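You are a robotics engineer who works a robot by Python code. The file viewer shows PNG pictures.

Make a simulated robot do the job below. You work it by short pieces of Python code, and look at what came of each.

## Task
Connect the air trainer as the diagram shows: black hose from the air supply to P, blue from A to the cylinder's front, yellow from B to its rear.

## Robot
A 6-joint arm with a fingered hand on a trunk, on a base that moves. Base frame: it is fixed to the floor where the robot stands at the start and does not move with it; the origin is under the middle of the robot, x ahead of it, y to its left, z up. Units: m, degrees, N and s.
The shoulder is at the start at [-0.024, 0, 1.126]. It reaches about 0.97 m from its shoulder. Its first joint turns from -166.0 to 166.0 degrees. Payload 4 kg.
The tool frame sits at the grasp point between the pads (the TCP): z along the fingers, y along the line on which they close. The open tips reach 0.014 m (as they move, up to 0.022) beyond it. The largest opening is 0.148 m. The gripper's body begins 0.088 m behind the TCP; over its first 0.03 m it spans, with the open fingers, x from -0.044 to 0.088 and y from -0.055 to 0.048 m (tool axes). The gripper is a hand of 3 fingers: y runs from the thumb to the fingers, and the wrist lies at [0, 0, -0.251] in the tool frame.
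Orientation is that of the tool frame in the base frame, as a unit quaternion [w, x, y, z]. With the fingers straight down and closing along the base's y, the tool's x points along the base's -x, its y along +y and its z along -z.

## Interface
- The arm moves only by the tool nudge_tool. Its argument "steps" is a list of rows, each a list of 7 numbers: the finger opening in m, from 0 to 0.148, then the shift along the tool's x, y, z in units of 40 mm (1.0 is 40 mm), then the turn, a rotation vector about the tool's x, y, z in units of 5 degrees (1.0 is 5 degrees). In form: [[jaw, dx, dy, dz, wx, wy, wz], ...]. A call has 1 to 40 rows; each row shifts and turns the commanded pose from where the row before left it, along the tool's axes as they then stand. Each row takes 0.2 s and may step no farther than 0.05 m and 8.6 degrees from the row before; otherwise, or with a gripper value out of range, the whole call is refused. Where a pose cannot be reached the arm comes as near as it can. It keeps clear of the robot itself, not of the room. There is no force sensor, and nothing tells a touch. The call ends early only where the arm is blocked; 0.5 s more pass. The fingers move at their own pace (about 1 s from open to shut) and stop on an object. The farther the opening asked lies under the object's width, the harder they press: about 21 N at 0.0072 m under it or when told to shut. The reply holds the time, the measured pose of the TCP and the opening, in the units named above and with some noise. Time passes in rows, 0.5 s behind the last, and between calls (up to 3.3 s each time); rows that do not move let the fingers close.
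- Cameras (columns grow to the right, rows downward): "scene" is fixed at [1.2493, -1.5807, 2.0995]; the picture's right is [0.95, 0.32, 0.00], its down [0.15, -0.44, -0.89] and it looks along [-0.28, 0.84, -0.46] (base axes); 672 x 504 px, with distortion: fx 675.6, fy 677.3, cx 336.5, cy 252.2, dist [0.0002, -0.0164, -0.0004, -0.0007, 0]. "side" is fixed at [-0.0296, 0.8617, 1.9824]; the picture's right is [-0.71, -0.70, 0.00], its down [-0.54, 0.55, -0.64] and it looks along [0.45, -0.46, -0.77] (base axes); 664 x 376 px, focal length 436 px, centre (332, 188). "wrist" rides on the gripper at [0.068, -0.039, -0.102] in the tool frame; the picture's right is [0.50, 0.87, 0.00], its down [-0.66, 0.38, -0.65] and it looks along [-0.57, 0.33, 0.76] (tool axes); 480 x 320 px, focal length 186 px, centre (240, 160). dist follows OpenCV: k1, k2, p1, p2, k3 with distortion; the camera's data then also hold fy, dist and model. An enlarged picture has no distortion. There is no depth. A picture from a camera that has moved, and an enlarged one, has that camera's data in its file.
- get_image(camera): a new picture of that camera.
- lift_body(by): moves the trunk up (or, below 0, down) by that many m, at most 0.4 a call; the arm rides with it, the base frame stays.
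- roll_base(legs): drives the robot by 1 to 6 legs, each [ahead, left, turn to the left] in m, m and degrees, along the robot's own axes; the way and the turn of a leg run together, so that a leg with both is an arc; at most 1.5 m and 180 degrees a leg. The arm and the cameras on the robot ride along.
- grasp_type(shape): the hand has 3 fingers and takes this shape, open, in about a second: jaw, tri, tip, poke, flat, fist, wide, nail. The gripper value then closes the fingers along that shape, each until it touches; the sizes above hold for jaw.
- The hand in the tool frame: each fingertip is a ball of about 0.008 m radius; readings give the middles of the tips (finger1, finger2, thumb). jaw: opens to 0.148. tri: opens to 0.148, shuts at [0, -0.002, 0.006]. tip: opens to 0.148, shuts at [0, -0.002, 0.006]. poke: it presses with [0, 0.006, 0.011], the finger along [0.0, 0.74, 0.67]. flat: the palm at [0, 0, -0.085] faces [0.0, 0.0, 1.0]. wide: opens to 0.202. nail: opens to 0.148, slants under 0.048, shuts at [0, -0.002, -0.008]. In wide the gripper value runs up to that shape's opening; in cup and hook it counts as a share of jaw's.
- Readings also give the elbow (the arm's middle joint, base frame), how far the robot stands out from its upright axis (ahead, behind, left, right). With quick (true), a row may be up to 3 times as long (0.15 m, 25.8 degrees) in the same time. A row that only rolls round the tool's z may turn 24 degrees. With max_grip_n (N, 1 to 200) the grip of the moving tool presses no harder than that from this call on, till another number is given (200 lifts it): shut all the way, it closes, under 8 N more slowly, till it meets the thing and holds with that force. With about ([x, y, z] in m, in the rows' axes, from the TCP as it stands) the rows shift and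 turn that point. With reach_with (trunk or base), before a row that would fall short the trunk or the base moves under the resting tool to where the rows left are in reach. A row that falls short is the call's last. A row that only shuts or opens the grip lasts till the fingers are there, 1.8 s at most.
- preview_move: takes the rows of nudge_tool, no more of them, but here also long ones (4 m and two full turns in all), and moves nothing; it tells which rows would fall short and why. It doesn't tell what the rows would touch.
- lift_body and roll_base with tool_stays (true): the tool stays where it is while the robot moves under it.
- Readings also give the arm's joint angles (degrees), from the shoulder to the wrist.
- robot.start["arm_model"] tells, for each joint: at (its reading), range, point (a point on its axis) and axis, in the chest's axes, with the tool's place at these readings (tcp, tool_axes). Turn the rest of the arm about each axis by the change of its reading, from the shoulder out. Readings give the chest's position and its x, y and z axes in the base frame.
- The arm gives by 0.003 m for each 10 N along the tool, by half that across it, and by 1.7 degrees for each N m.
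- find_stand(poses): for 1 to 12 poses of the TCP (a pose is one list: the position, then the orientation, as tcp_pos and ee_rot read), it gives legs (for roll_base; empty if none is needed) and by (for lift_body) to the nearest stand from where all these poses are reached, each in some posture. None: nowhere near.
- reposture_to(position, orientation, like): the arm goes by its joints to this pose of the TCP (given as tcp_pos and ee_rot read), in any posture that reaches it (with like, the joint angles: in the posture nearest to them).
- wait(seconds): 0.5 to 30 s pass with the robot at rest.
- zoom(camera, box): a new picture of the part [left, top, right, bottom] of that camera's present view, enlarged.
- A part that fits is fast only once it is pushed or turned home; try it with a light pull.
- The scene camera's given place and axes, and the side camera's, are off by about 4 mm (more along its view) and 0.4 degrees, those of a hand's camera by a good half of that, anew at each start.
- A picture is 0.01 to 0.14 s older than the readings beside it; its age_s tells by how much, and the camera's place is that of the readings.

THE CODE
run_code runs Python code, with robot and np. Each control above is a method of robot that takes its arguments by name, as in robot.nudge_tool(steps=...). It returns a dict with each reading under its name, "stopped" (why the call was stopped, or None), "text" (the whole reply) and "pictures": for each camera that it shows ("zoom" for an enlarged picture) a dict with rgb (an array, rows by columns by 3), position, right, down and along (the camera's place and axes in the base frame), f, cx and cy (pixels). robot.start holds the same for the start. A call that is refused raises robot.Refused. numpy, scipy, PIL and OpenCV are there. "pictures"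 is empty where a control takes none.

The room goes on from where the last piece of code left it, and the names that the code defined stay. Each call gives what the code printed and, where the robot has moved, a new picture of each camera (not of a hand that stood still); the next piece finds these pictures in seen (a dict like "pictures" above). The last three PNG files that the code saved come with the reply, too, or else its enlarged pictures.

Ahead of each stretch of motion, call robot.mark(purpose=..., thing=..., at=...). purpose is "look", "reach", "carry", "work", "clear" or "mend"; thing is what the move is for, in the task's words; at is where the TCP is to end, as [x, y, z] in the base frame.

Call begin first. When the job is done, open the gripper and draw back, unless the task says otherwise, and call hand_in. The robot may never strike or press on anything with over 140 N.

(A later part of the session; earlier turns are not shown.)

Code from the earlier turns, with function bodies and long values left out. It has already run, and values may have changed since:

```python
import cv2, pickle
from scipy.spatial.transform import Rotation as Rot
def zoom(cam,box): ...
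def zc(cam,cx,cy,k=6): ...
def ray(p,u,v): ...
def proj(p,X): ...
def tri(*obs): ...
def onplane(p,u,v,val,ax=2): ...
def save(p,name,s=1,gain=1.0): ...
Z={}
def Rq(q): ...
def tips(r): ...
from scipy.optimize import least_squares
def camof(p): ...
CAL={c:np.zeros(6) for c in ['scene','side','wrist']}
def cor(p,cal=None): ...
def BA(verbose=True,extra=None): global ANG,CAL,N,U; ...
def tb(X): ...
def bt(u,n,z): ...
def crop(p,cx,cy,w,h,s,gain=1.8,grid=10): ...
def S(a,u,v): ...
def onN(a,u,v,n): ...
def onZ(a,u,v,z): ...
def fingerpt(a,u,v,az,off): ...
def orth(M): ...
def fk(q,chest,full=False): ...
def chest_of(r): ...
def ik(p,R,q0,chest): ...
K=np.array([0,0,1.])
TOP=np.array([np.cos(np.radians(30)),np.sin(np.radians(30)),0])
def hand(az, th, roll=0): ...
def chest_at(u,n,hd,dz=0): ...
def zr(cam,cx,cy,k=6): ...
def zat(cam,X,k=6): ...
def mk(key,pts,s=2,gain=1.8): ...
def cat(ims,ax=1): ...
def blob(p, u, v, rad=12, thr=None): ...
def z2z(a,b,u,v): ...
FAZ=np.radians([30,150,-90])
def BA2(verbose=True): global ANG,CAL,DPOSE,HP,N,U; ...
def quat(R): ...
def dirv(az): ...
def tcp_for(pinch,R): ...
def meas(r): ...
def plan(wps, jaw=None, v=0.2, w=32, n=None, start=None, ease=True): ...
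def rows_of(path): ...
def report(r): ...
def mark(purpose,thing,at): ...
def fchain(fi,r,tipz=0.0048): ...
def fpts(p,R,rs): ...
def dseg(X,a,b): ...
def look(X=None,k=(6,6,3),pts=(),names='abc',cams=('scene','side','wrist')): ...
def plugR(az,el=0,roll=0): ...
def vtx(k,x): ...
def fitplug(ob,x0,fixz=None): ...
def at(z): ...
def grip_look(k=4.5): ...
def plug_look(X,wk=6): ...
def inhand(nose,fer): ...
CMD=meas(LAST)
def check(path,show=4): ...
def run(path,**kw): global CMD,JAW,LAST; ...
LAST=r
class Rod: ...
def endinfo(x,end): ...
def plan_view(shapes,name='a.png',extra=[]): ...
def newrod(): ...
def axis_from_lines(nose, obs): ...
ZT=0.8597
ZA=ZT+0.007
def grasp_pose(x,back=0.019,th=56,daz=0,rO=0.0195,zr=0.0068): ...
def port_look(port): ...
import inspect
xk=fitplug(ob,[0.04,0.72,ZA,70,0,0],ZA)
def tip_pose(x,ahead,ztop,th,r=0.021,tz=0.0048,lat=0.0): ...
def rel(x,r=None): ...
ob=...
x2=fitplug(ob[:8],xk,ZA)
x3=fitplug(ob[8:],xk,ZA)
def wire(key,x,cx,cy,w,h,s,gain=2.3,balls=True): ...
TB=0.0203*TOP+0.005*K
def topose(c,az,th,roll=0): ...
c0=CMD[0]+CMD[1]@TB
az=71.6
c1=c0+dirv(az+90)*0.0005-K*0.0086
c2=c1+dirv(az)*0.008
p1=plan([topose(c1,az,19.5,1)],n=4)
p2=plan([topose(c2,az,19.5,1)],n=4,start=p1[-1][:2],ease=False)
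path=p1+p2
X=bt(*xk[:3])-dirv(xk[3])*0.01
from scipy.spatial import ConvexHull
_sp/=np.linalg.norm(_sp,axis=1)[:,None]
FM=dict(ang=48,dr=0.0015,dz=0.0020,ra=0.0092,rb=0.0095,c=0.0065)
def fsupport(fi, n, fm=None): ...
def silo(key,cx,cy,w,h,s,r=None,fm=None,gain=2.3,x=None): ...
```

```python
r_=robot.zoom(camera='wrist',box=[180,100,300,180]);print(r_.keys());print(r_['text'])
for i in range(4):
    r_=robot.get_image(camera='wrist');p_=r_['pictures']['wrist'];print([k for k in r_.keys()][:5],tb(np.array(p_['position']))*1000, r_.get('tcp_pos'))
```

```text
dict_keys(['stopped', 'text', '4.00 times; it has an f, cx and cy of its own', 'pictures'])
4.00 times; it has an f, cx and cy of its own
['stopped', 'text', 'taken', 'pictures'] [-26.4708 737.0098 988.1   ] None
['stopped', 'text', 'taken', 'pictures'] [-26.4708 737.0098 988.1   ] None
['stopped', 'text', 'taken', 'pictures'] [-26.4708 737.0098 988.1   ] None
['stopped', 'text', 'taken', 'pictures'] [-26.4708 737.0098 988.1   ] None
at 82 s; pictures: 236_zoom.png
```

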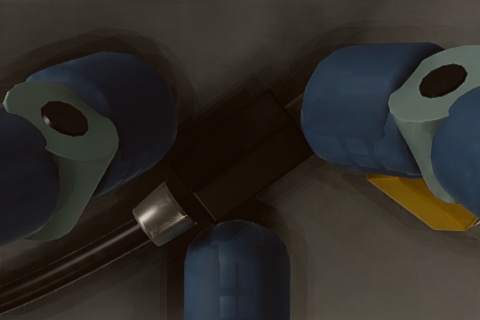

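```python
p,R=meas(LAST)
for nm,pp in [('LAST pic',LAST['pictures']['wrist']),('k_w',Z['k_w']),('now',p_),('seen',seen['wrist'])]:
    Rc=np.array([pp['right'],pp['down'],pp['along']]).T
    print(nm,(R.T@(np.array(pp['position'])-p)*1000).round(2),np.degrees(Rot.from_matrix(R.T@Rc).as_rotvec()).round(2),pp.get('age_s'))
print(CAL)
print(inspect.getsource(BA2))
```

```text
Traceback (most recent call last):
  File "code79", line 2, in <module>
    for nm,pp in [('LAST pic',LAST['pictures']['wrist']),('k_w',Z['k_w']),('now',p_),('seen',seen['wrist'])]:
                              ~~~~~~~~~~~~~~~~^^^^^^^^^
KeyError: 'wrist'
at 82 s; pictures: none, as the robot has not moved
```

```python
p,R=meas(LAST)
for nm,pp in [('k_w',Z['k_w']),('now',p_),('seen',seen['wrist'])]:
    Rc=np.array([pp['right'],pp['down'],pp['along']]).T
    print(nm,(R.T@(np.array(pp['position'])-p)*1000).round(2),np.degrees(Rot.from_matrix(R.T@Rc).as_rotvec()).round(2),pp.get('age_s'))
print(CAL)
st=robot.start;print(st.keys())
pp=st['pictures']['wrist'];p0,R0=meas(st);Rc=np.array([pp['right'],pp['down'],pp['along']]).T
print((R0.T@(np.array(pp['position'])-p0)*1000).round(2),np.degrees(Rot.from_matrix(R0.T@Rc).as_rotvec()).round(2))
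```

```text
k_w [ 69.3  -36.77 -99.46] [-37.03 -21.23  57.46] 0.031
now [ 69.3  -36.77 -99.46] [-37.03 -21.23  57.46] 0.031
seen [ 69.3  -36.77 -99.46] [-37.03 -21.23  57.46] 0.031
{'scene': array([ 0.0004, -0.0094, -0.0029, -0.0035,  0.0029, -0.0035]), 'side': array([ 0.0005,  0.0003, -0.0026,  0.001 , -0.0008, -0.0046]), 'wrist': array([ 0.0009, -0.0011, -0.0031,  0.0006, -0.    ,  0.0019])}
dict_keys(['stopped', 'text', 't', 'tcp_pos', 'ee_rot', 'grip_width', 'shape', 'fingertips', 'joint angles', 'elbow', 'trunk travel left (down, up)', 'robot x, y, heading', 'stands out', 'chest position', 'chest axes', 'pictures', 'arm_model'])
[  65.7  -40.2 -100.9] [-36.86 -21.38  57.34]
at 82 s; pictures: none, as the robot has not moved
```

```python
_Rc=Rot.from_rotvec(np.radians([-36.95,-21.3,57.4])).as_matrix();print(_Rc.T.round(4))
_t=np.arccos(_Rc[2,2]);print(np.degrees(_t))
_al=np.array([-np.sin(_t)*np.sqrt(3)/2,np.sin(_t)/2,np.cos(_t)]);_ri=np.array([0.5,np.sqrt(3)/2,0])
WR=np.array([_ri,np.cross(_al,_ri),_al]).T;WP=np.array([0.0679,-0.0392,-0.102])
def wpose(pic):
    Rc=orth(np.array([pic['right'],pic['down'],pic['along']]).T);R=Rc@WR.T
    return np.array(pic['position'])-R@WP,R
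def wread(key,r=None):
    p,R=wpose(Z[key]);q=Rot.from_matrix(R).as_quat()
    return dict(tcp_pos=p,ee_rot=[q[3],q[0],q[1],q[2]],fingertips=(r or LAST)['fingertips'])
rw=wread('k_w');print('cam-derived err',tb(rw['tcp_pos']-CMD[0])*1000)
ob=[('k_w',vtx(0,0),273,85.5),('k_w',vtx(1,0),297,116),('k_w',vtx(0,-0.022),172,158.5),('k_w',vtx(1,-0.022),197,188.5),('k_w',vtx(2,-0.022),219.5,217)]
x3=fitplug(ob,xk,None);rel(x3,rw);x3=fitplug(ob,xk,ZA);rel(x3,rw)
save(silo('k_w',240,160,480,320,3,r=rw,x=x3),'a.png')
```

```text
[[ 0.4994  0.8663 -0.0007]
 [-0.6561  0.3777 -0.6533]
 [-0.5657  0.3268  0.7571]]
40.790857820098765
cam-derived err [-0.0421 -0.7959  0.0826]
fit [ 0.0417  0.7279  0.862  71.6112 -2.5971  4.796 ] rms 1.02
tips rel hex front/table [[7.4, 1.7, 19.8], [-23.5, -15.9, 9.4], [-23.4, 19.6, 8.9]]
fit [ 0.0401  0.7287  0.8661 72.9596  0.1675  2.0963] rms 1.65
tips rel hex front/table [[7.1, -0.3, 19.8], [-24.2, -17.1, 9.4], [-23.2, 18.3, 8.9]]
at 82 s; pictures: a.png
```

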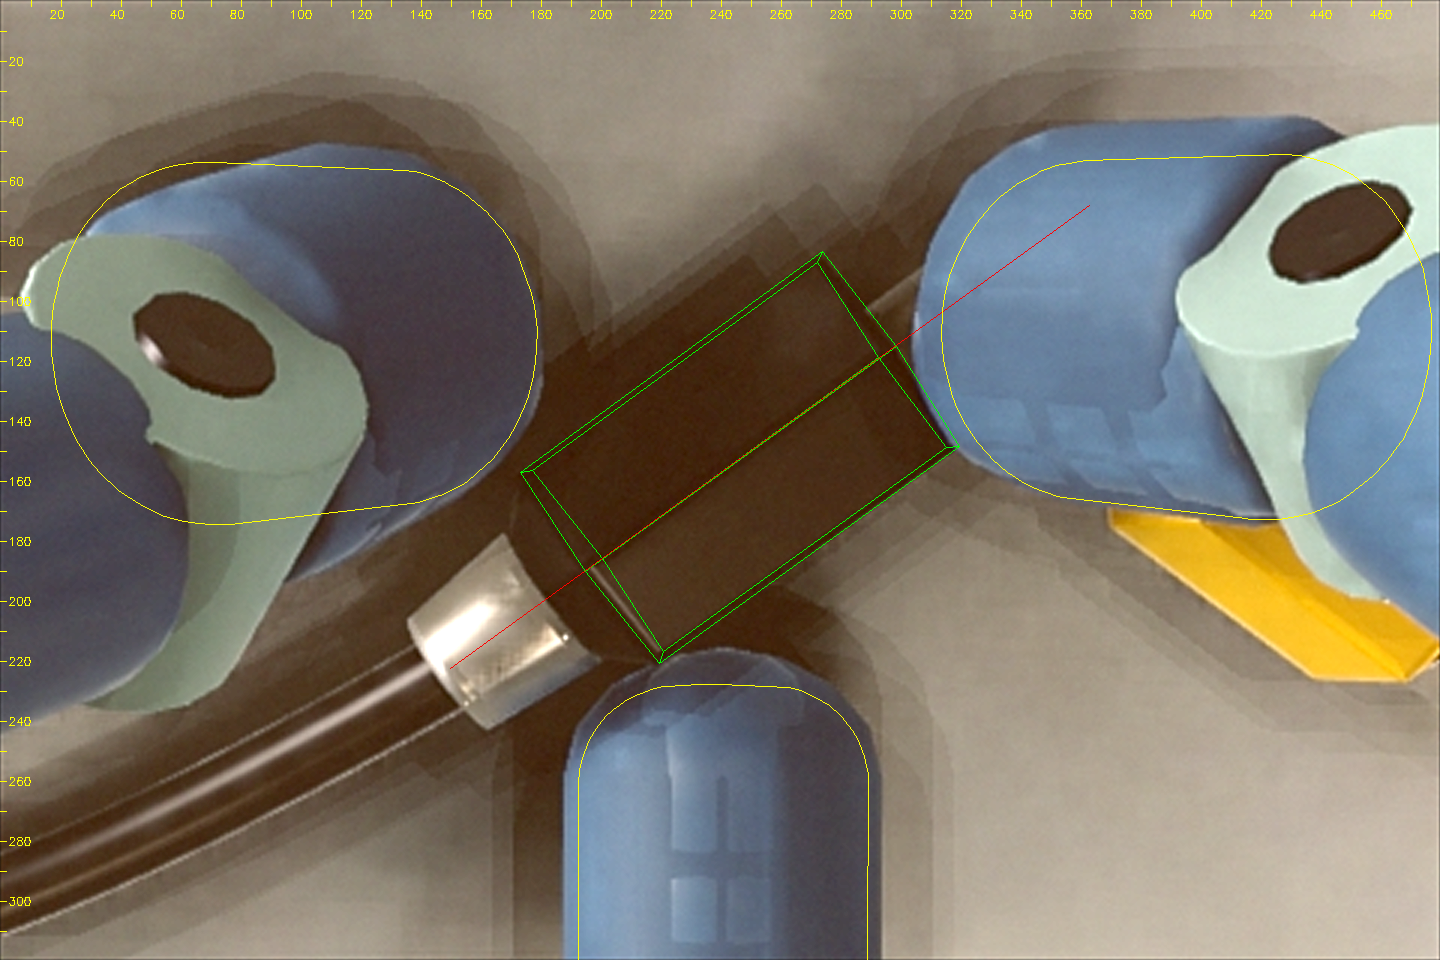

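```python
BIAS=bt(-0.0006,-0.0021,0)   # true TCP minus CMD, mean of the free-air readings
def tpose(x,ahead,ztop,th,r,tz=0.005,lat=0.0,roll=0):
    R=hand(x[3],th,roll);c=bt(x[0],x[1],ZT+ztop)+dirv(x[3])*ahead+dirv(x[3]+90)*lat
    return c-R@(r*TOP+tz*K)-BIAS,R
xk=np.array([0.0397,0.7262,ZA,71.7,0,0])
# where the present command puts the tips, for reference
o=bt(xk[0],xk[1],ZT);print('cmd-based',((CMD[0]+BIAS+np.array(LAST['fingertips'])@CMD[1].T-o)@plugR(xk[3])*1000).round(1).tolist())
rr=0.0162
wA=tpose(xk,0.0015,0.0265,21,rr,roll=1);wB=tpose(xk,-0.0065,0.0265,24.3,rr,roll=1);wC=tpose(xk,-0.0078,0.0190,24.3,rr,roll=1);wD=tpose(xk,-0.0010,0.0190,24.3,rr,roll=1)
p1=plan([wA],n=2,ease=False)
p2=plan([wB],n=3,start=wA,ease=False);p2=[(a,b,0.014) for a,b,_ in p2]
p3=[(a,b,0.014) for a,b,_ in plan([wC],n=4,start=wB)]
p4=[(a,b,0.014) for a,b,_ in plan([wD],n=4,start=wC,ease=False)]
path=p1+p2+p3+p4
check(path)
mark('mend','black hose plug',path[-1][0])
r=run(path)
rel(xk)
X=bt(*xk[:3])-dirv(xk[3])*0.01
plug_look(X,wk=4)
rw=wread('k_w');print('cam-derived err',tb(rw['tcp_pos']-CMD[0])*1000);rel(xk,rw)
save(cat([wire('k_s',xk,332,195,100,120,7,balls=False),wire('k_c',xk,336,245,100,120,7,balls=False)]),'a.png')
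```

```text
cmd-based [[8.2, 0.2, 19.7], [-22.8, -17.1, 9.3], [-22.4, 18.4, 8.8]]
13 rows; max joint step [0. 1. 0. 1. 5. 1. 5.] min|j6| 20.0 end [-17.  38.   0. 100. 133. -20. -43.]
t 85.6 stopped None tcp [ 32.6652 708.0519 881.3   ] err mm [-2.0038 -3.3387  4.7092] err deg [0.37 0.11 0.04]
 grip 0.0146 tips(top,lat,z) [[11.3, 0.2, 4.0], [-8.8, 13.3, 6.0], [-7.7, -12.9, 5.2]] q [-17.4, 36.6, 0.0, 100.9, 132.2, -20.4, -42.1]
tips rel hex front/table [[-7.5, 0.8, 22.7], [-25.0, -12.1, 12.2], [-24.3, 14.0, 14.0]]
cam-derived err [-2.7385 -3.9379  5.3185]
tips rel hex front/table [[-8.3, 1.3, 23.2], [-25.8, -11.6, 12.8], [-25.1, 14.5, 14.6]]
at 86 s; pictures: scene, wrist, side, b.png, a.png
```

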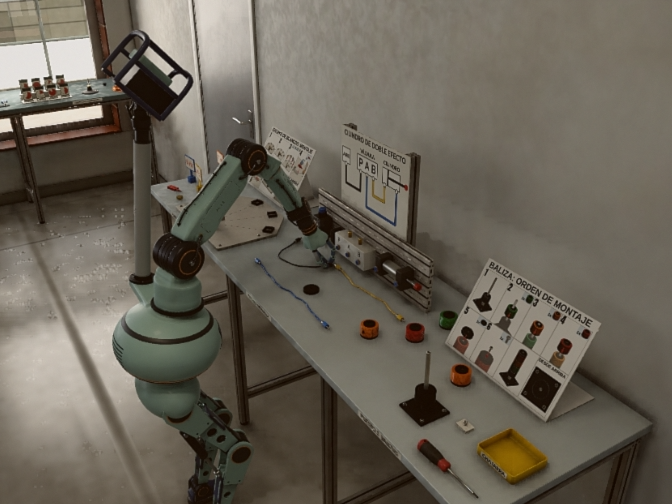

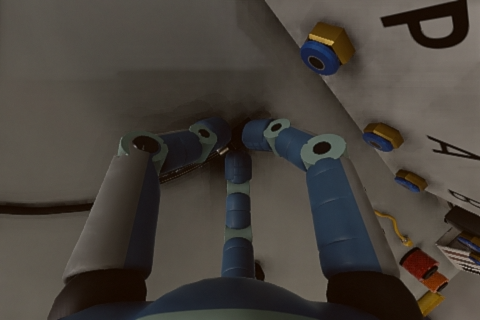

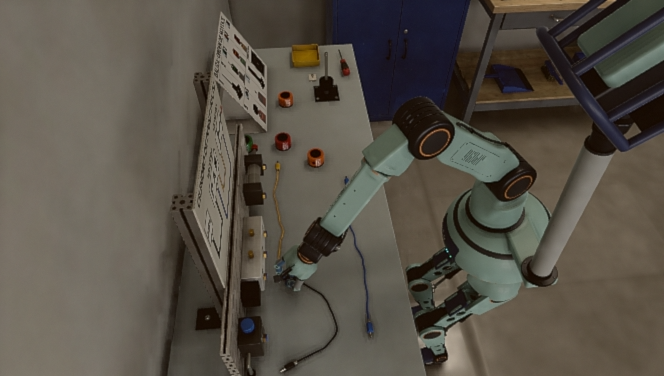

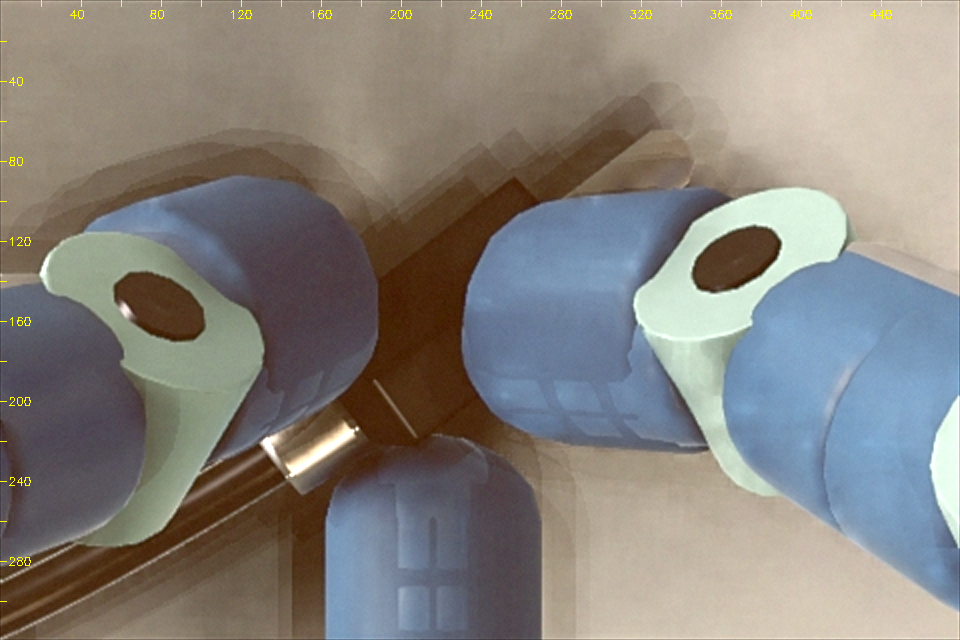

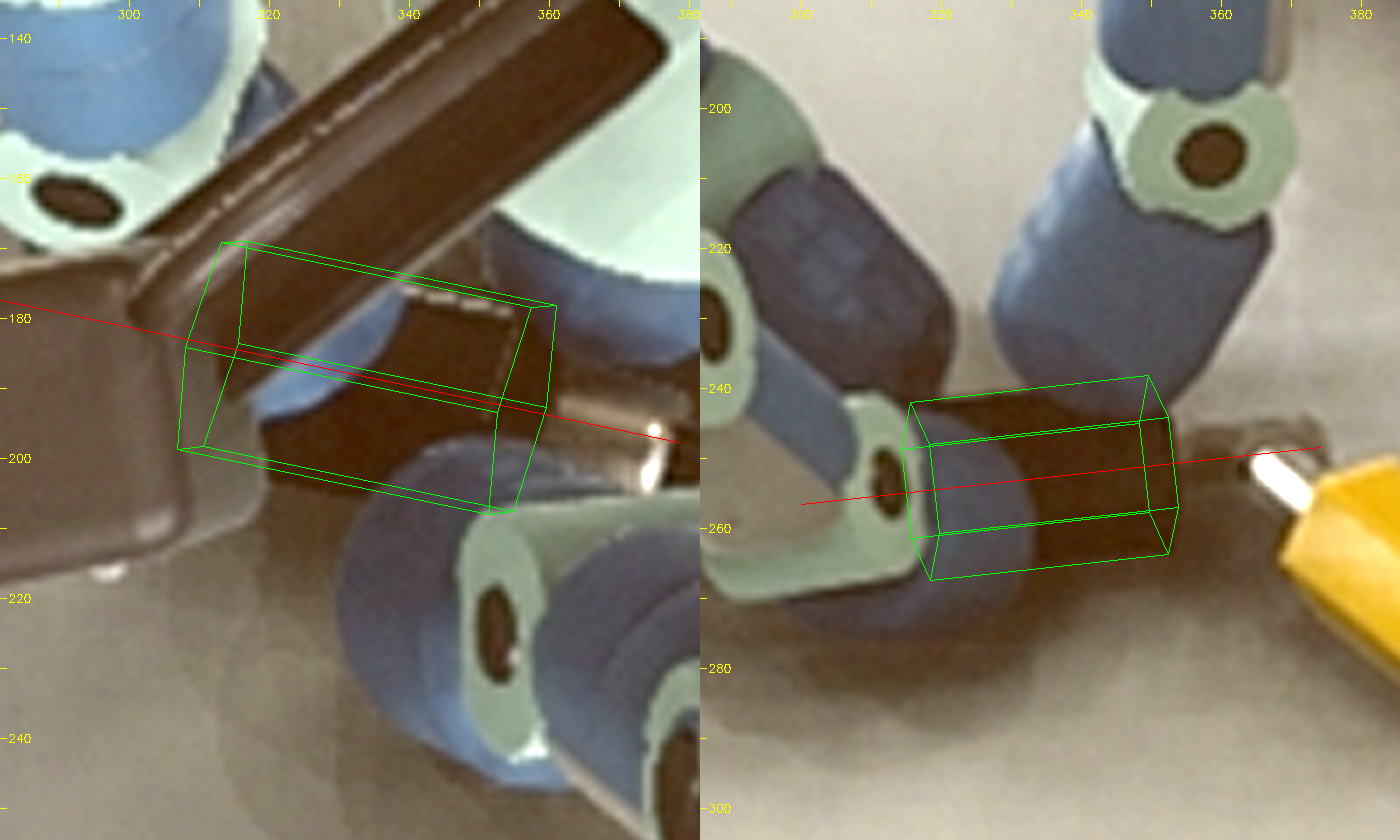

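```python
Z['f_w']=Z['k_w'];Z['f_c']=Z['k_c'];Z['f_s']=Z['k_s'];FR=dict(LAST);FRW=wread('f_w')
SIL=[('f_w',2,[(60,103),(80,97),(100,92),(120,87.5),(147,90),(168,102),(182,122),(188,142),(188,165),(184,180),(172,197),(155,206),(132,216),(110,229)]),
('f_w',0,[(231,160),(233,140),(243,118),(258,105),(275,99),(310,95),(232,180),(240,198),(256,213),(290,221),(320,224)]),
('f_w',1,[(162,300),(162,270),(164,253),(172,238),(188,224),(205,218),(222,216),(245,222),(260,237),(268,256),(270,280),(270,300)]),
('f_c',0,[(335,212),(329,223),(327.5,229),(329,235),(335,240.5),(343,243),(352,242),(357,237),(362,228),(366,221)]),
('f_c',2,[(312,212),(318,219),(321.5,226),(322,233),(320.5,240)]),
('f_c',1,[(322,244),(329,249),(332.5,256),(332.5,263),(328,271),(320,275),(310,275)]),
('f_s',2,[(330,220),(331,212),(336,204),(344,198),(353,197),(332,230),(338,238),(346,244)]),
('f_s',1,[(353,173),(358,180),(365,185),(373,187)])]
_ph=np.linspace(0,2*np.pi,48,endpoint=False)
_n=np.array([[np.cos(e_)*np.cos(a_),np.cos(e_)*np.sin(a_),np.sin(e_)] for e_ in np.radians(np.r_[-10,0:91:7.5]) for a_ in _ph])
def fsurf(fi,fm):
    e=np.array([np.cos(FAZ[fi]),np.sin(FAZ[fi]),0]);an=np.radians(fm['ang']);a=np.cos(an)*K-np.sin(an)*e;d=np.cos(an)*e+np.sin(an)*K;l=np.cross(K,e)
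    n=_n@np.array([d,l,a]);P=fsupport(fi,n[n@a>=-1e-9],fm);return np.vstack([P,P[:48]-a*0.018])
def fres(x):
    fm=dict(ang=x[0],dr=x[1]/1e3,dz=x[2]/1e3,ra=x[3]/1e3,rb=x[4]/1e3,c=x[5]/1e3);r=[]
    off={'f_w':x[7:10],'f_c':x[10:13],'f_s':x[10:13]}
    for key,fi,pts in SIL:
        rd=FRW if key=='f_w' else FR;p,R=meas(rd);c=cor(Z[key]);f2=dict(fm);f2['ang']+=x[6]*(fi==0)
        P=tips(rd)[fi]+fsurf(fi,f2)@R.T+off[key]/1e3+R@x[13+3*fi:16+3*fi]/1e3-c['position']
        zc_=P@c['along'];uv=np.c_[c['cx']+c['f']*(P@c['right'])/zc_,c['cy']+c['f']*(P@c['down'])/zc_]
        eq=ConvexHull(uv).equations;s=c['f']/zc_.mean()/1e3
        r+=list((np.array(pts)@eq[:,:2].T+eq[:,2]).max(1)/s/0.3)
    return np.r_[r,x[7:13]/1.2,x[13:22]/0.3,(x[6]-3)/3]
s=least_squares(fres,np.r_[48,1.5,2,10,10.2,7,3,np.zeros(15)],diff_step=None)
print(s.x.round(2),np.sqrt((s.fun**2).mean()))
x=s.x;FM=dict(ang=x[0],dr=x[1]/1e3,dz=x[2]/1e3,ra=x[3]/1e3,rb=x[4]/1e3,c=x[5]/1e3)
save(silo('f_w',240,160,480,320,3,r=FRW),'a.png');save(cat([silo('f_s',332,195,100,120,7),silo('f_c',336,245,100,120,7)]),'b.png')
try:
    import numba;print('numba')
except Exception as e: print(e)
```

```text
[48.    2.68  1.01 10.04 10.74  9.8   3.    0.18  0.06 -1.17 -0.2   0.45
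  1.31  0.2  -0.37  0.83 -0.06  0.19  0.31 -0.13  0.16 -1.15] 1.628991005807578
No module named 'numba'
at 86 s; pictures: a.png, b.png
```

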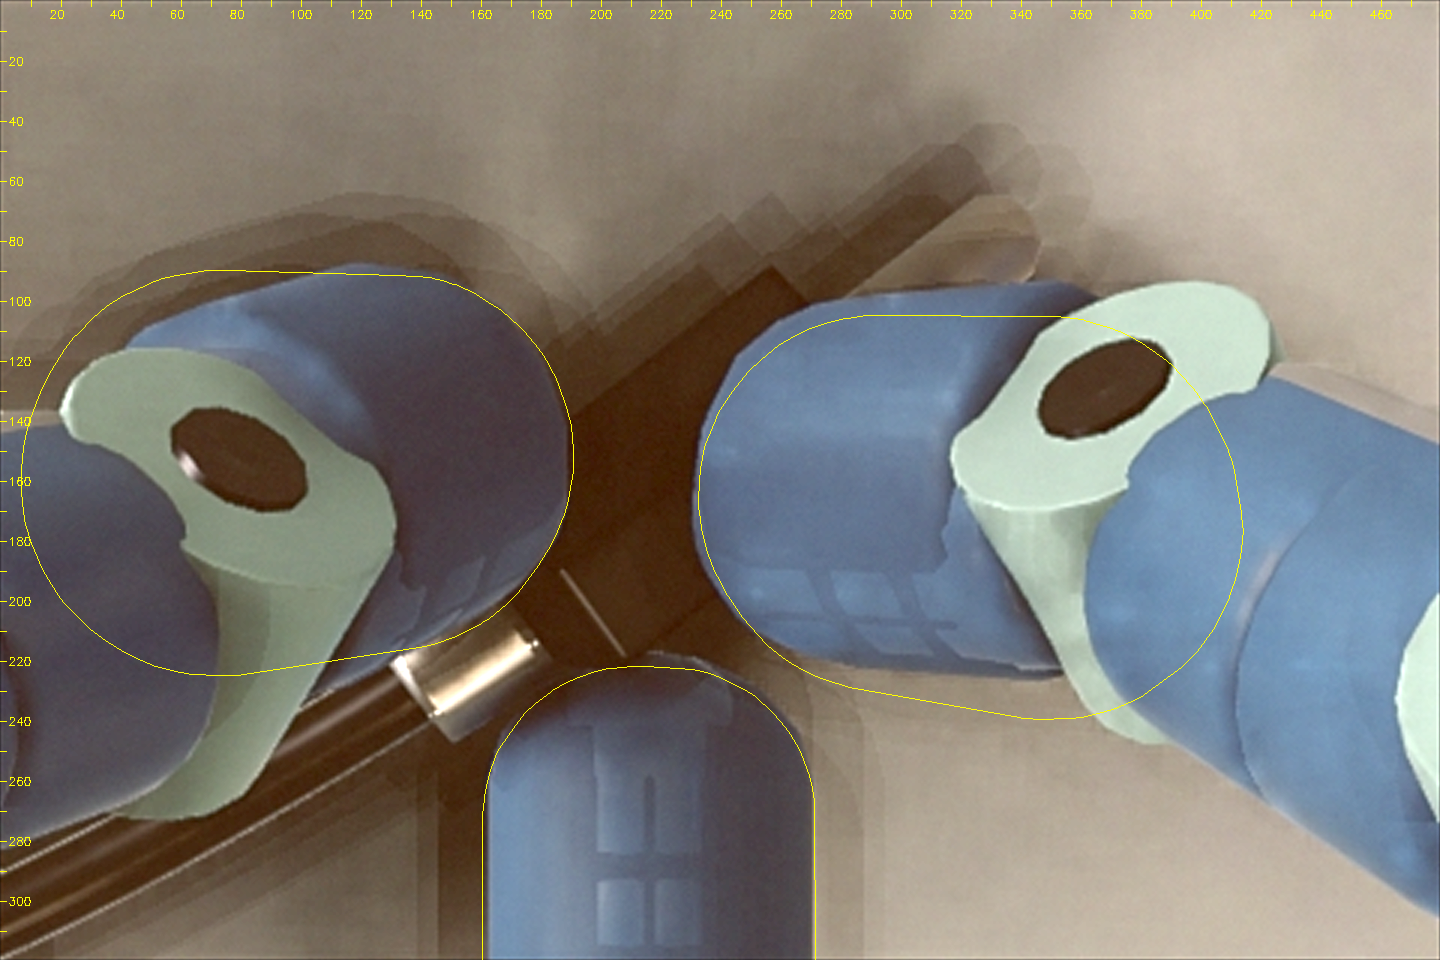

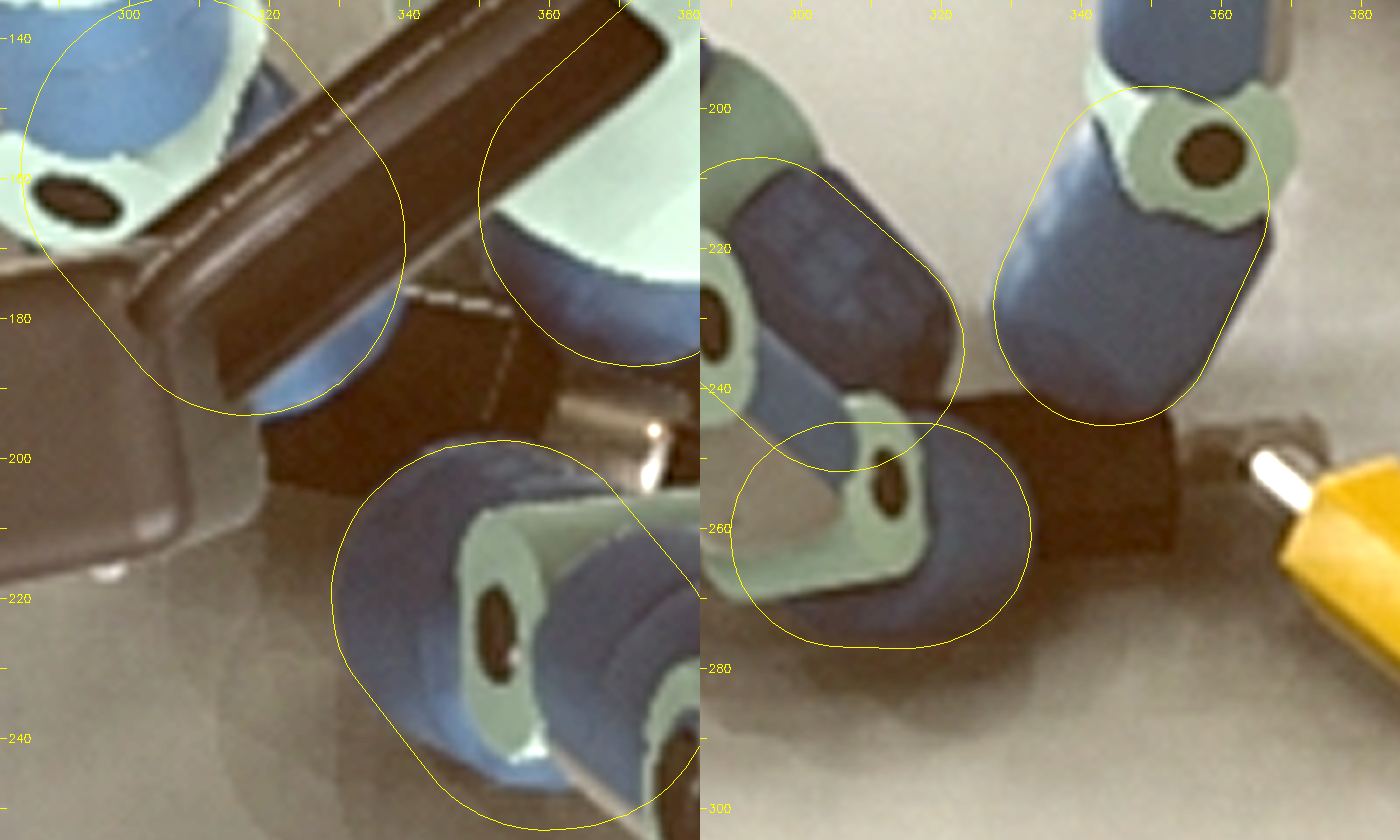

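```python
FM=dict(ang=50,dr=0.0027,dz=0.0010,ra=0.0100,rb=0.0104,c=0.0090)
def balls(r=None):
    r=r or LAST;p,R=meas(r)
    return tips(r)+np.array([0.0027*np.array([np.cos(a),np.sin(a),0])+0.001*K for a in FAZ])@R.T
def relb(x,r=None):
    print('balls rel hex front/table',((balls(r)-bt(x[0],x[1],ZT))@plugR(x[3])*1000).round(1).tolist())
rr=0.0176;th=25.7;la=-0.0005;J=0.0205
wA=tpose(xk,-0.0035,0.0275,th,rr,lat=la);wC=tpose(xk,-0.0024,0.0235,th,rr,lat=la);wC2=tpose(xk,-0.0014,0.0213,th,rr,lat=la);wD=tpose(xk,0.0031,0.0212,th,rr,lat=la)
seg=lambda a,b,n,j,ease=False:[(p,R,j) for p,R,_ in plan([b],n=n,start=a,ease=ease)]
path=seg(CMD,wA,3,J)+seg(wA,wC,2,J)+seg(wC,wC2,2,J)+seg(wC2,wD,3,J)
check(path)
mark('mend','black hose plug',path[-1][0])
r=run(path)
relb(xk)
X=bt(*xk[:3])-dirv(xk[3])*0.01
plug_look(X,wk=4)
rw=wread('k_w');print('cam-derived err',tb(rw['tcp_pos']-CMD[0])*1000);relb(xk,rw)
save(cat([wire('k_s',xk,332,195,100,120,7,balls=False),wire('k_c',xk,336,245,100,120,7,balls=False)]),'a.png')
```

```text
10 rows; max joint step [0. 0. 0. 0. 2. 0. 2.] min|j6| 21.0 end [-18.  38.   0. 100. 128. -21. -39.]
t 88.1 stopped None tcp [ 35.8281 710.817  878.3   ] err mm [-0.2596 -3.1537  0.527 ] err deg [-0.2  -0.12 -0.08]
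 grip 0.0208 tips(top,lat,z) [[18.2, 0.6, 6.1], [-8.2, 15.6, 6.1], [-8.5, -15.5, 5.3]] q [-17.7, 37.2, 0.0, 100.7, 127.6, -21.2, -37.9]
balls rel hex front/table [[6.1, -1.7, 21.2], [-21.4, -19.1, 8.1], [-22.0, 16.7, 8.6]]
cam-derived err [-0.4741 -1.9986  0.9036]
balls rel hex front/table [[7.1, -1.1, 21.6], [-20.4, -18.5, 8.5], [-21.0, 17.3, 9.0]]
at 88 s; pictures: scene, wrist, side, b.png, a.png
```

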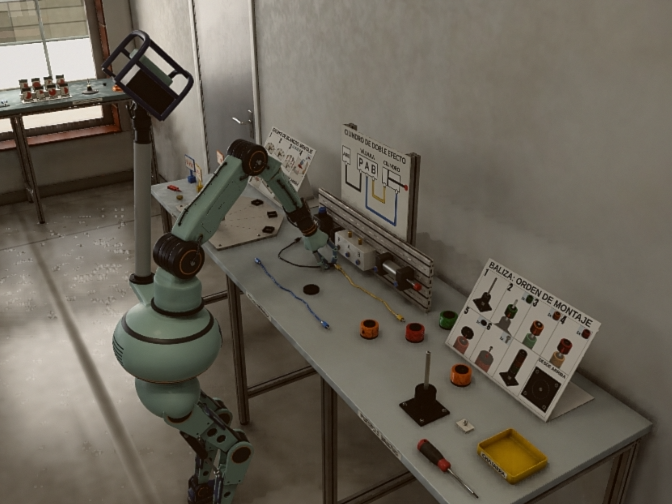

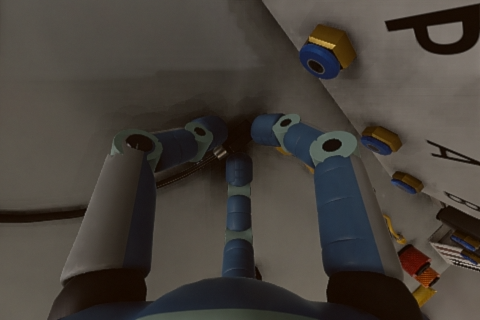

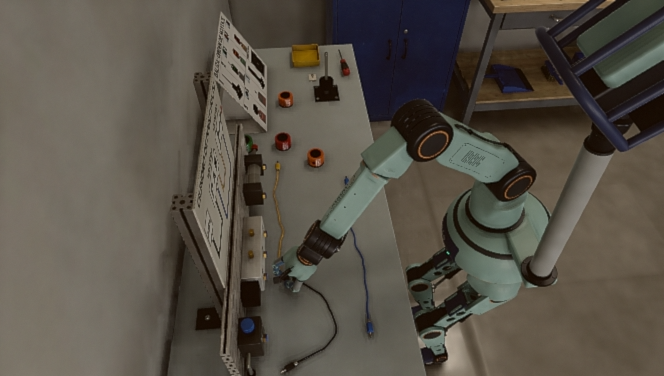

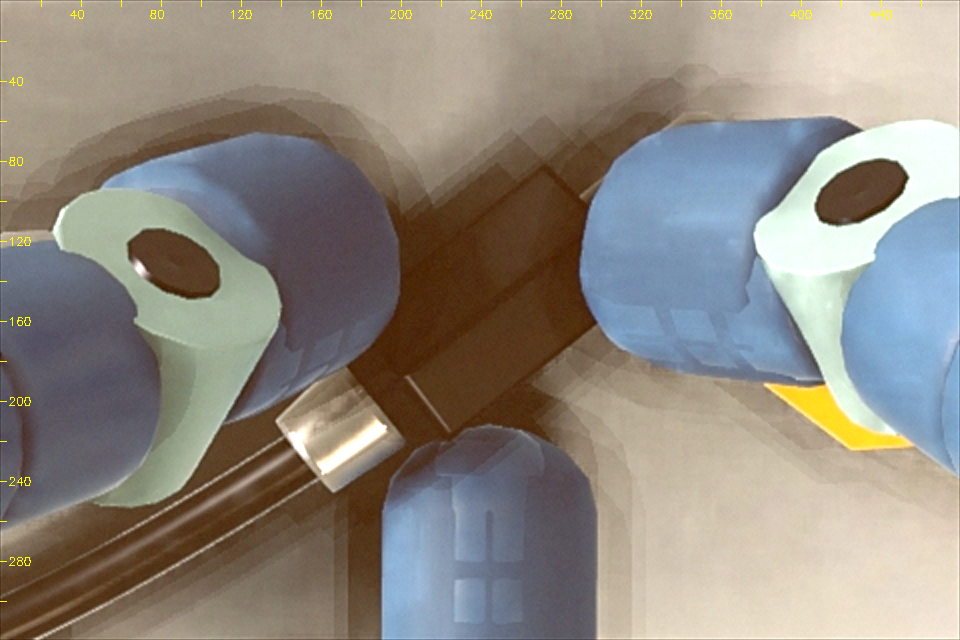

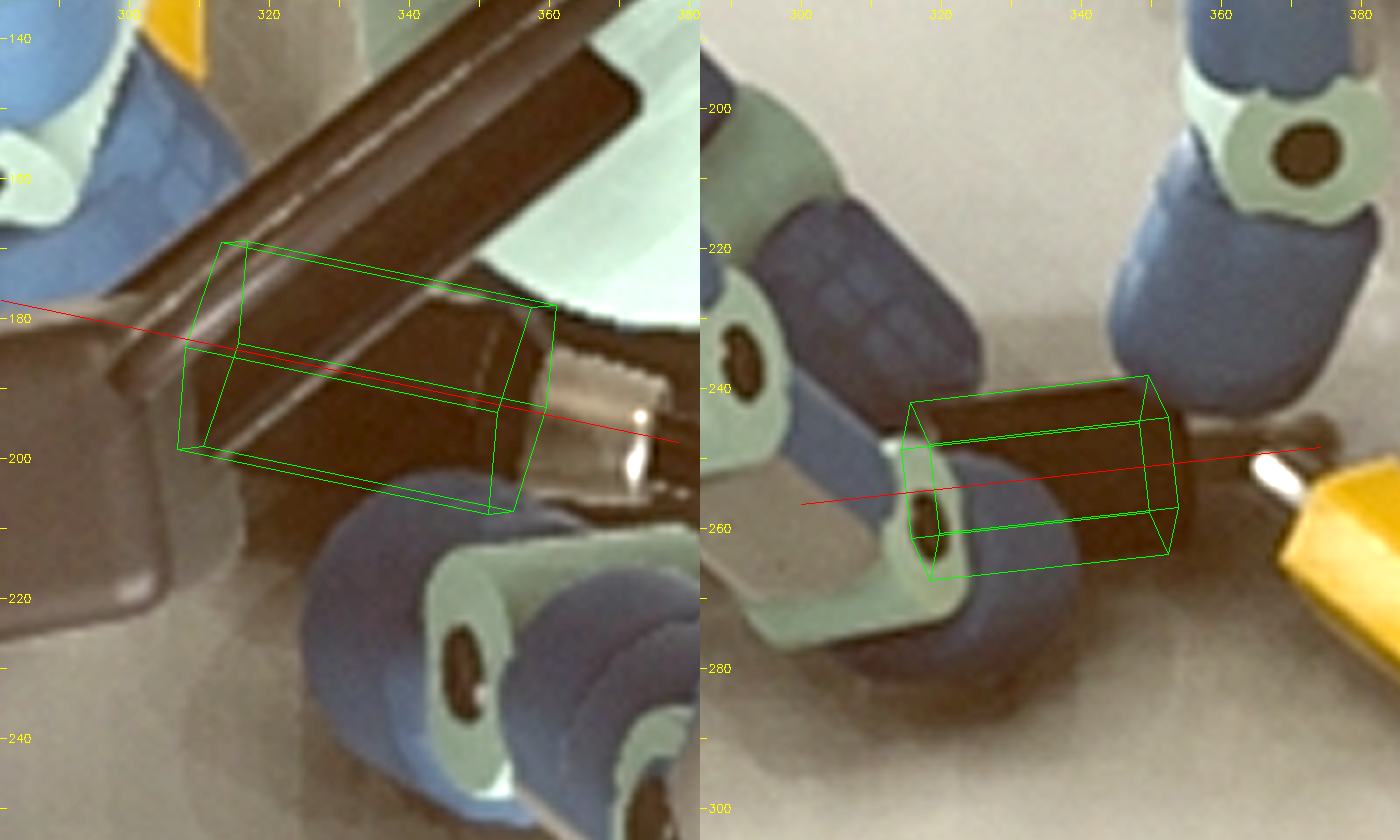

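```python
save(wire('k_w',xk,250,150,240,180,5,gain=3.2,balls=False),'a.png')
ob=[('k_w',vtx(0,0),273.5,83.5),('k_w',vtx(1,-0.022),202,187.5),('k_w',vtx(2,-0.022),225,215),('k_w',np.array([-0.033,0,0]),151.5,227.5),('k_w',np.array([-0.025,0,0]),187,203)]
x3=fitplug(ob,xk,ZA);relb(x3,rw)
ob=[('k_c',vtx(1,-0.022),318,242),('k_c',vtx(3,0),355.7,257),('k_c',vtx(4,0),354.5,263),('k_c',np.array([0.015,0,0]),377,248),
('k_s',vtx(2,-0.022),353.5,179),('k_s',vtx(1,-0.022),349.5,193),('k_s',np.array([-0.033,0,0]),375,197.5)]
x2=fitplug(ob,xk,ZA);relb(x2);relb(x2,rw)
print('cmd-based',((CMD[0]+BIAS+np.array(LAST['fingertips'])@CMD[1].T-bt(x2[0],x2[1],ZT))@plugR(x2[3])*1000).round(1).tolist())
```

```text
fit [ 0.0409  0.7288  0.8665 70.6288 -0.5171 -3.1328] rms 1.72
balls rel hex front/table [[4.3, -0.7, 21.6], [-22.9, -18.7, 8.5], [-24.1, 17.1, 9.0]]
fit [ 0.0398  0.7279  0.8666 71.8006  0.0201  1.1236] rms 0.34
balls rel hex front/table [[4.5, -2.2, 21.2], [-23.0, -19.5, 8.1], [-23.6, 16.3, 8.6]]
balls rel hex front/table [[5.5, -1.6, 21.6], [-22.0, -18.9, 8.5], [-22.5, 16.9, 9.0]]
cmd-based [[2.5, -1.5, 20.5], [-21.3, -16.5, 9.0], [-21.9, 14.7, 9.6]]
at 88 s; pictures: a.png
```

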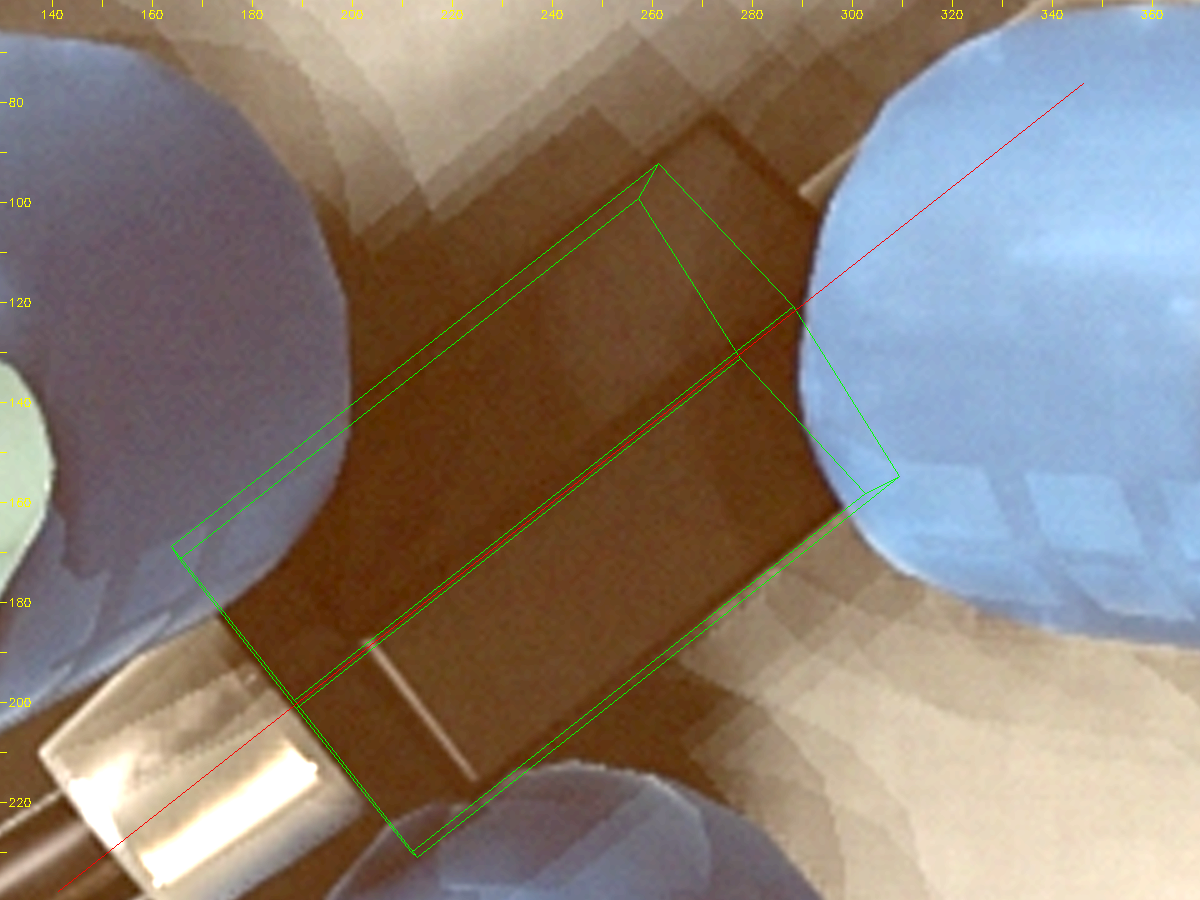

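```python
xk=np.array([0.0400,0.7280,ZA,71.6,0,0])
rr=0.0180;tz=0.0058;th=22.5;la=0.0005
wA=tpose(xk,-0.0015,0.0255,24,rr,tz,lat=la);wB=tpose(xk,-0.0038,0.0240,th,rr,tz,lat=la);wC=tpose(xk,-0.0036,0.0198,th,rr,tz,lat=la);wD=tpose(xk,-0.0006,0.0196,th,rr,tz,lat=la)
path=seg(CMD,wA,2,J)+seg(wA,wB,1,J)+seg(wB,wC,3,J)+seg(wC,wD,2,J)
check(path)
mark('mend','black hose plug',path[-1][0])
r=run(path)
def tiplook(x):
    relb(x)
    X=bt(*x[:3])-dirv(x[3])*0.01
    plug_look(X,wk=4)
    rw=wread('k_w');print('cam-derived err',tb(rw['tcp_pos']-CMD[0])*1000);relb(x,rw)
    us=proj(cor(Z['k_s']),X);uc=proj(cor(Z['k_c']),X)
    save(cat([wire('k_s',x,int(us[0]),int(us[1])+5,110,110,7,balls=False),wire('k_c',x,int(uc[0]),int(uc[1])-5,110,110,7,balls=False)]),'a.png')
    return rw
rw=tiplook(xk)
```

```text
8 rows; max joint step [0. 0. 0. 1. 5. 1. 5.] min|j6| 22.0 end [-17.  38.   0.  98. 140. -23. -50.]
t 90.3 stopped None tcp [ 33.4463 708.8328 880.2   ] err mm [-0.5401 -2.97    2.4298] err deg [ 0.1  -0.09  0.21]
 grip 0.0208 tips(top,lat,z) [[20.5, 0.1, 5.5], [-9.9, 15.5, 6.8], [-9.5, -15.4, 5.8]] q [-17.2, 37.3, 0.0, 98.7, 139.1, -23.0, -49.5]
balls rel hex front/table [[3.6, 0.2, 23.4], [-27.5, -17.7, 9.0], [-27.7, 17.9, 10.0]]
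cam-derived err [-1.7853 -1.7913  2.7227]
balls rel hex front/table [[4.4, 1.7, 23.7], [-26.9, -16.1, 9.3], [-26.9, 19.5, 10.4]]
at 90 s; pictures: scene, wrist, side, b.png, a.png
```

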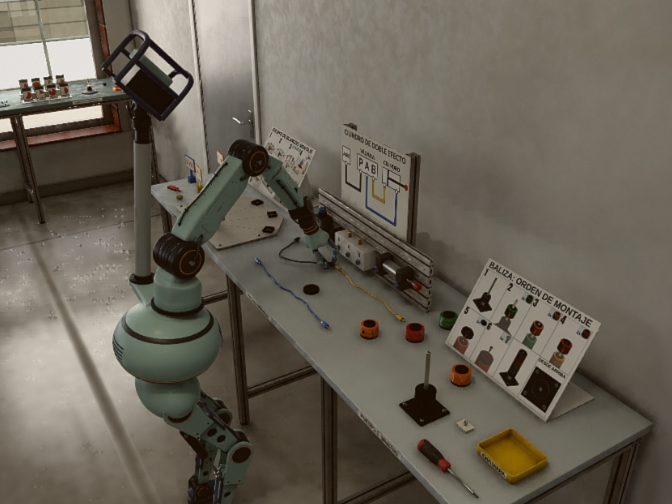

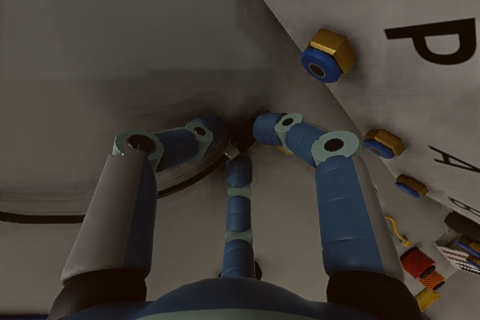

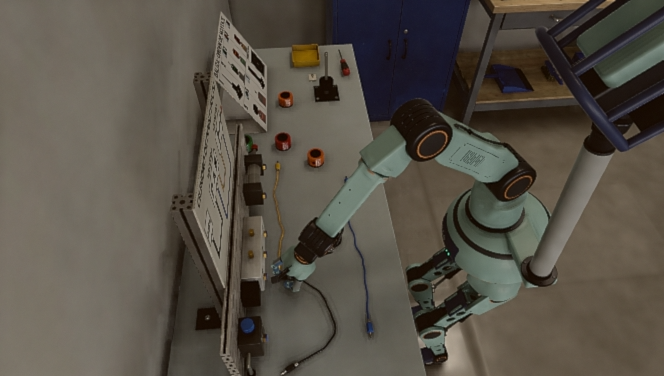

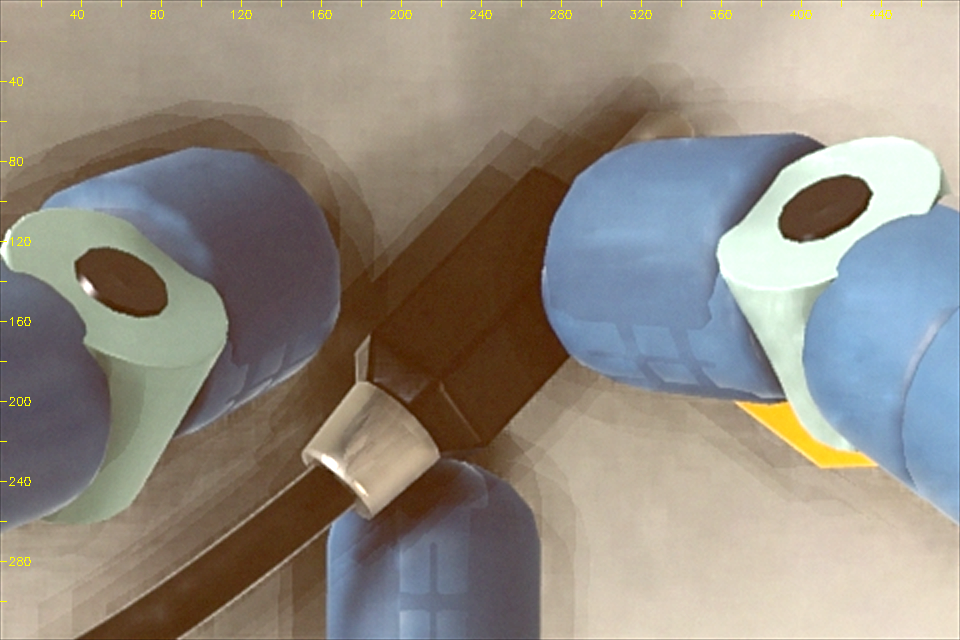

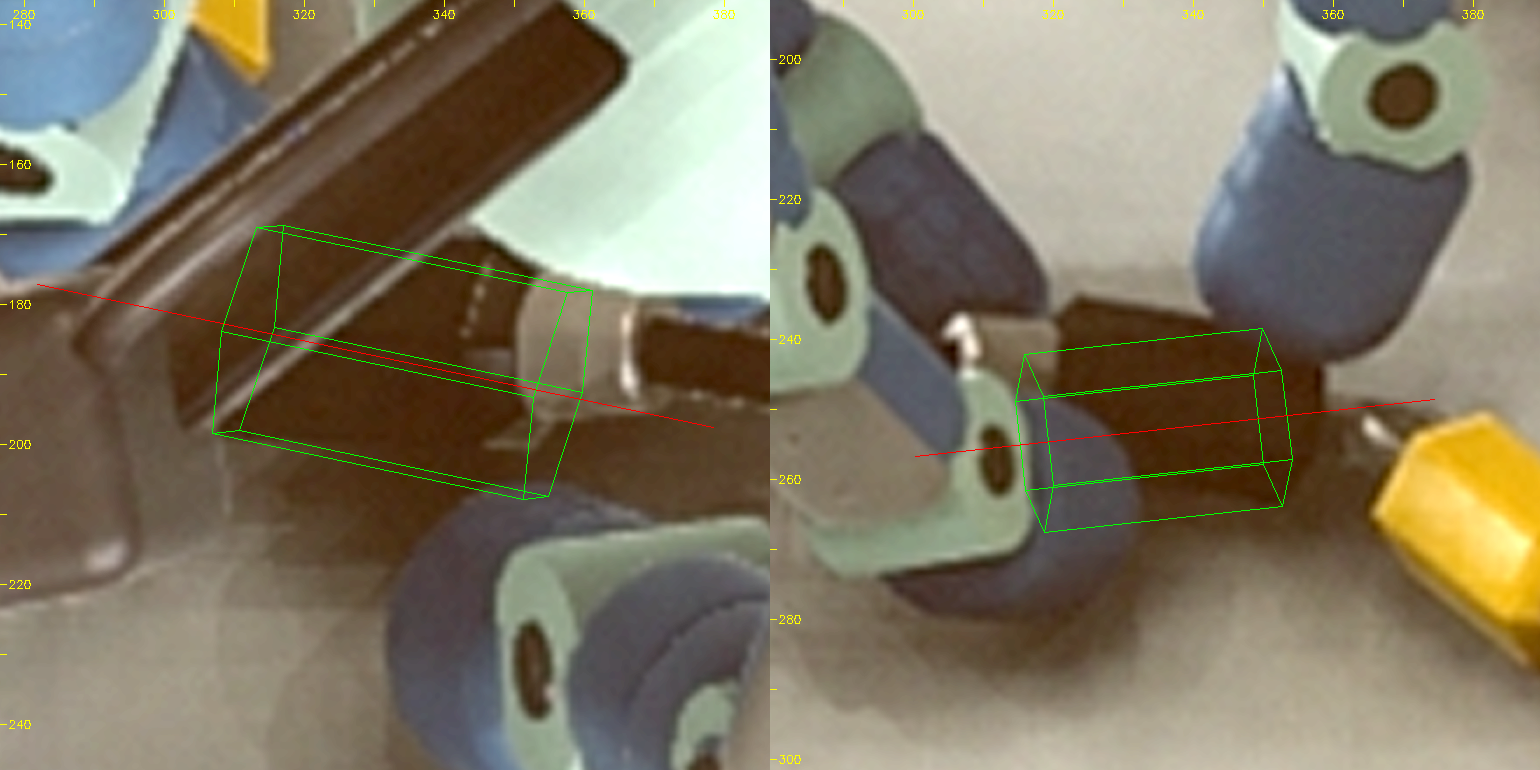

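```python
w1=tpose(xk,0.0029,0.0200,23.5,rr,tz,lat=la-0.0003);w2=tpose(xk,0.0049,0.0204,24.5,rr,tz,lat=la-0.0003)
path=seg(CMD,w1,2,J)+seg(w1,w2,2,0.0)+[(w2[0],w2[1],0.0)]*3
check(path)
mark('reach','black hose plug',path[-1][0])
r=run(path,max_grip_n=7)
rw=tiplook(xk)
```

```text
7 rows; max joint step [0. 1. 0. 1. 2. 0. 2.] min|j6| 22.0 end [-17.  38.   0.  99. 133. -22. -44.]
t 92.0 stopped None tcp [ 36.1744 714.6197 878.2   ] err mm [ 0.1468 -2.3688  0.2867] err deg [0.05 0.24 0.3 ]
 grip 0.0177 tips(top,lat,z) [[16.6, -0.1, 4.8], [-7.3, 14.4, 4.8], [-7.1, -12.5, 4.7]] q [-17.1, 37.5, 0.0, 99.3, 133.5, -21.5, -44.1]
balls rel hex front/table [[6.0, -0.4, 21.2], [-19.3, -17.3, 9.6], [-19.3, 14.3, 9.9]]
cam-derived err [-0.4169 -1.1918 -0.6082]
balls rel hex front/table [[7.0, 0.4, 20.3], [-18.4, -16.4, 8.7], [-18.4, 15.2, 9.0]]
at 92 s; pictures: scene, wrist, side, b.png, a.png
```

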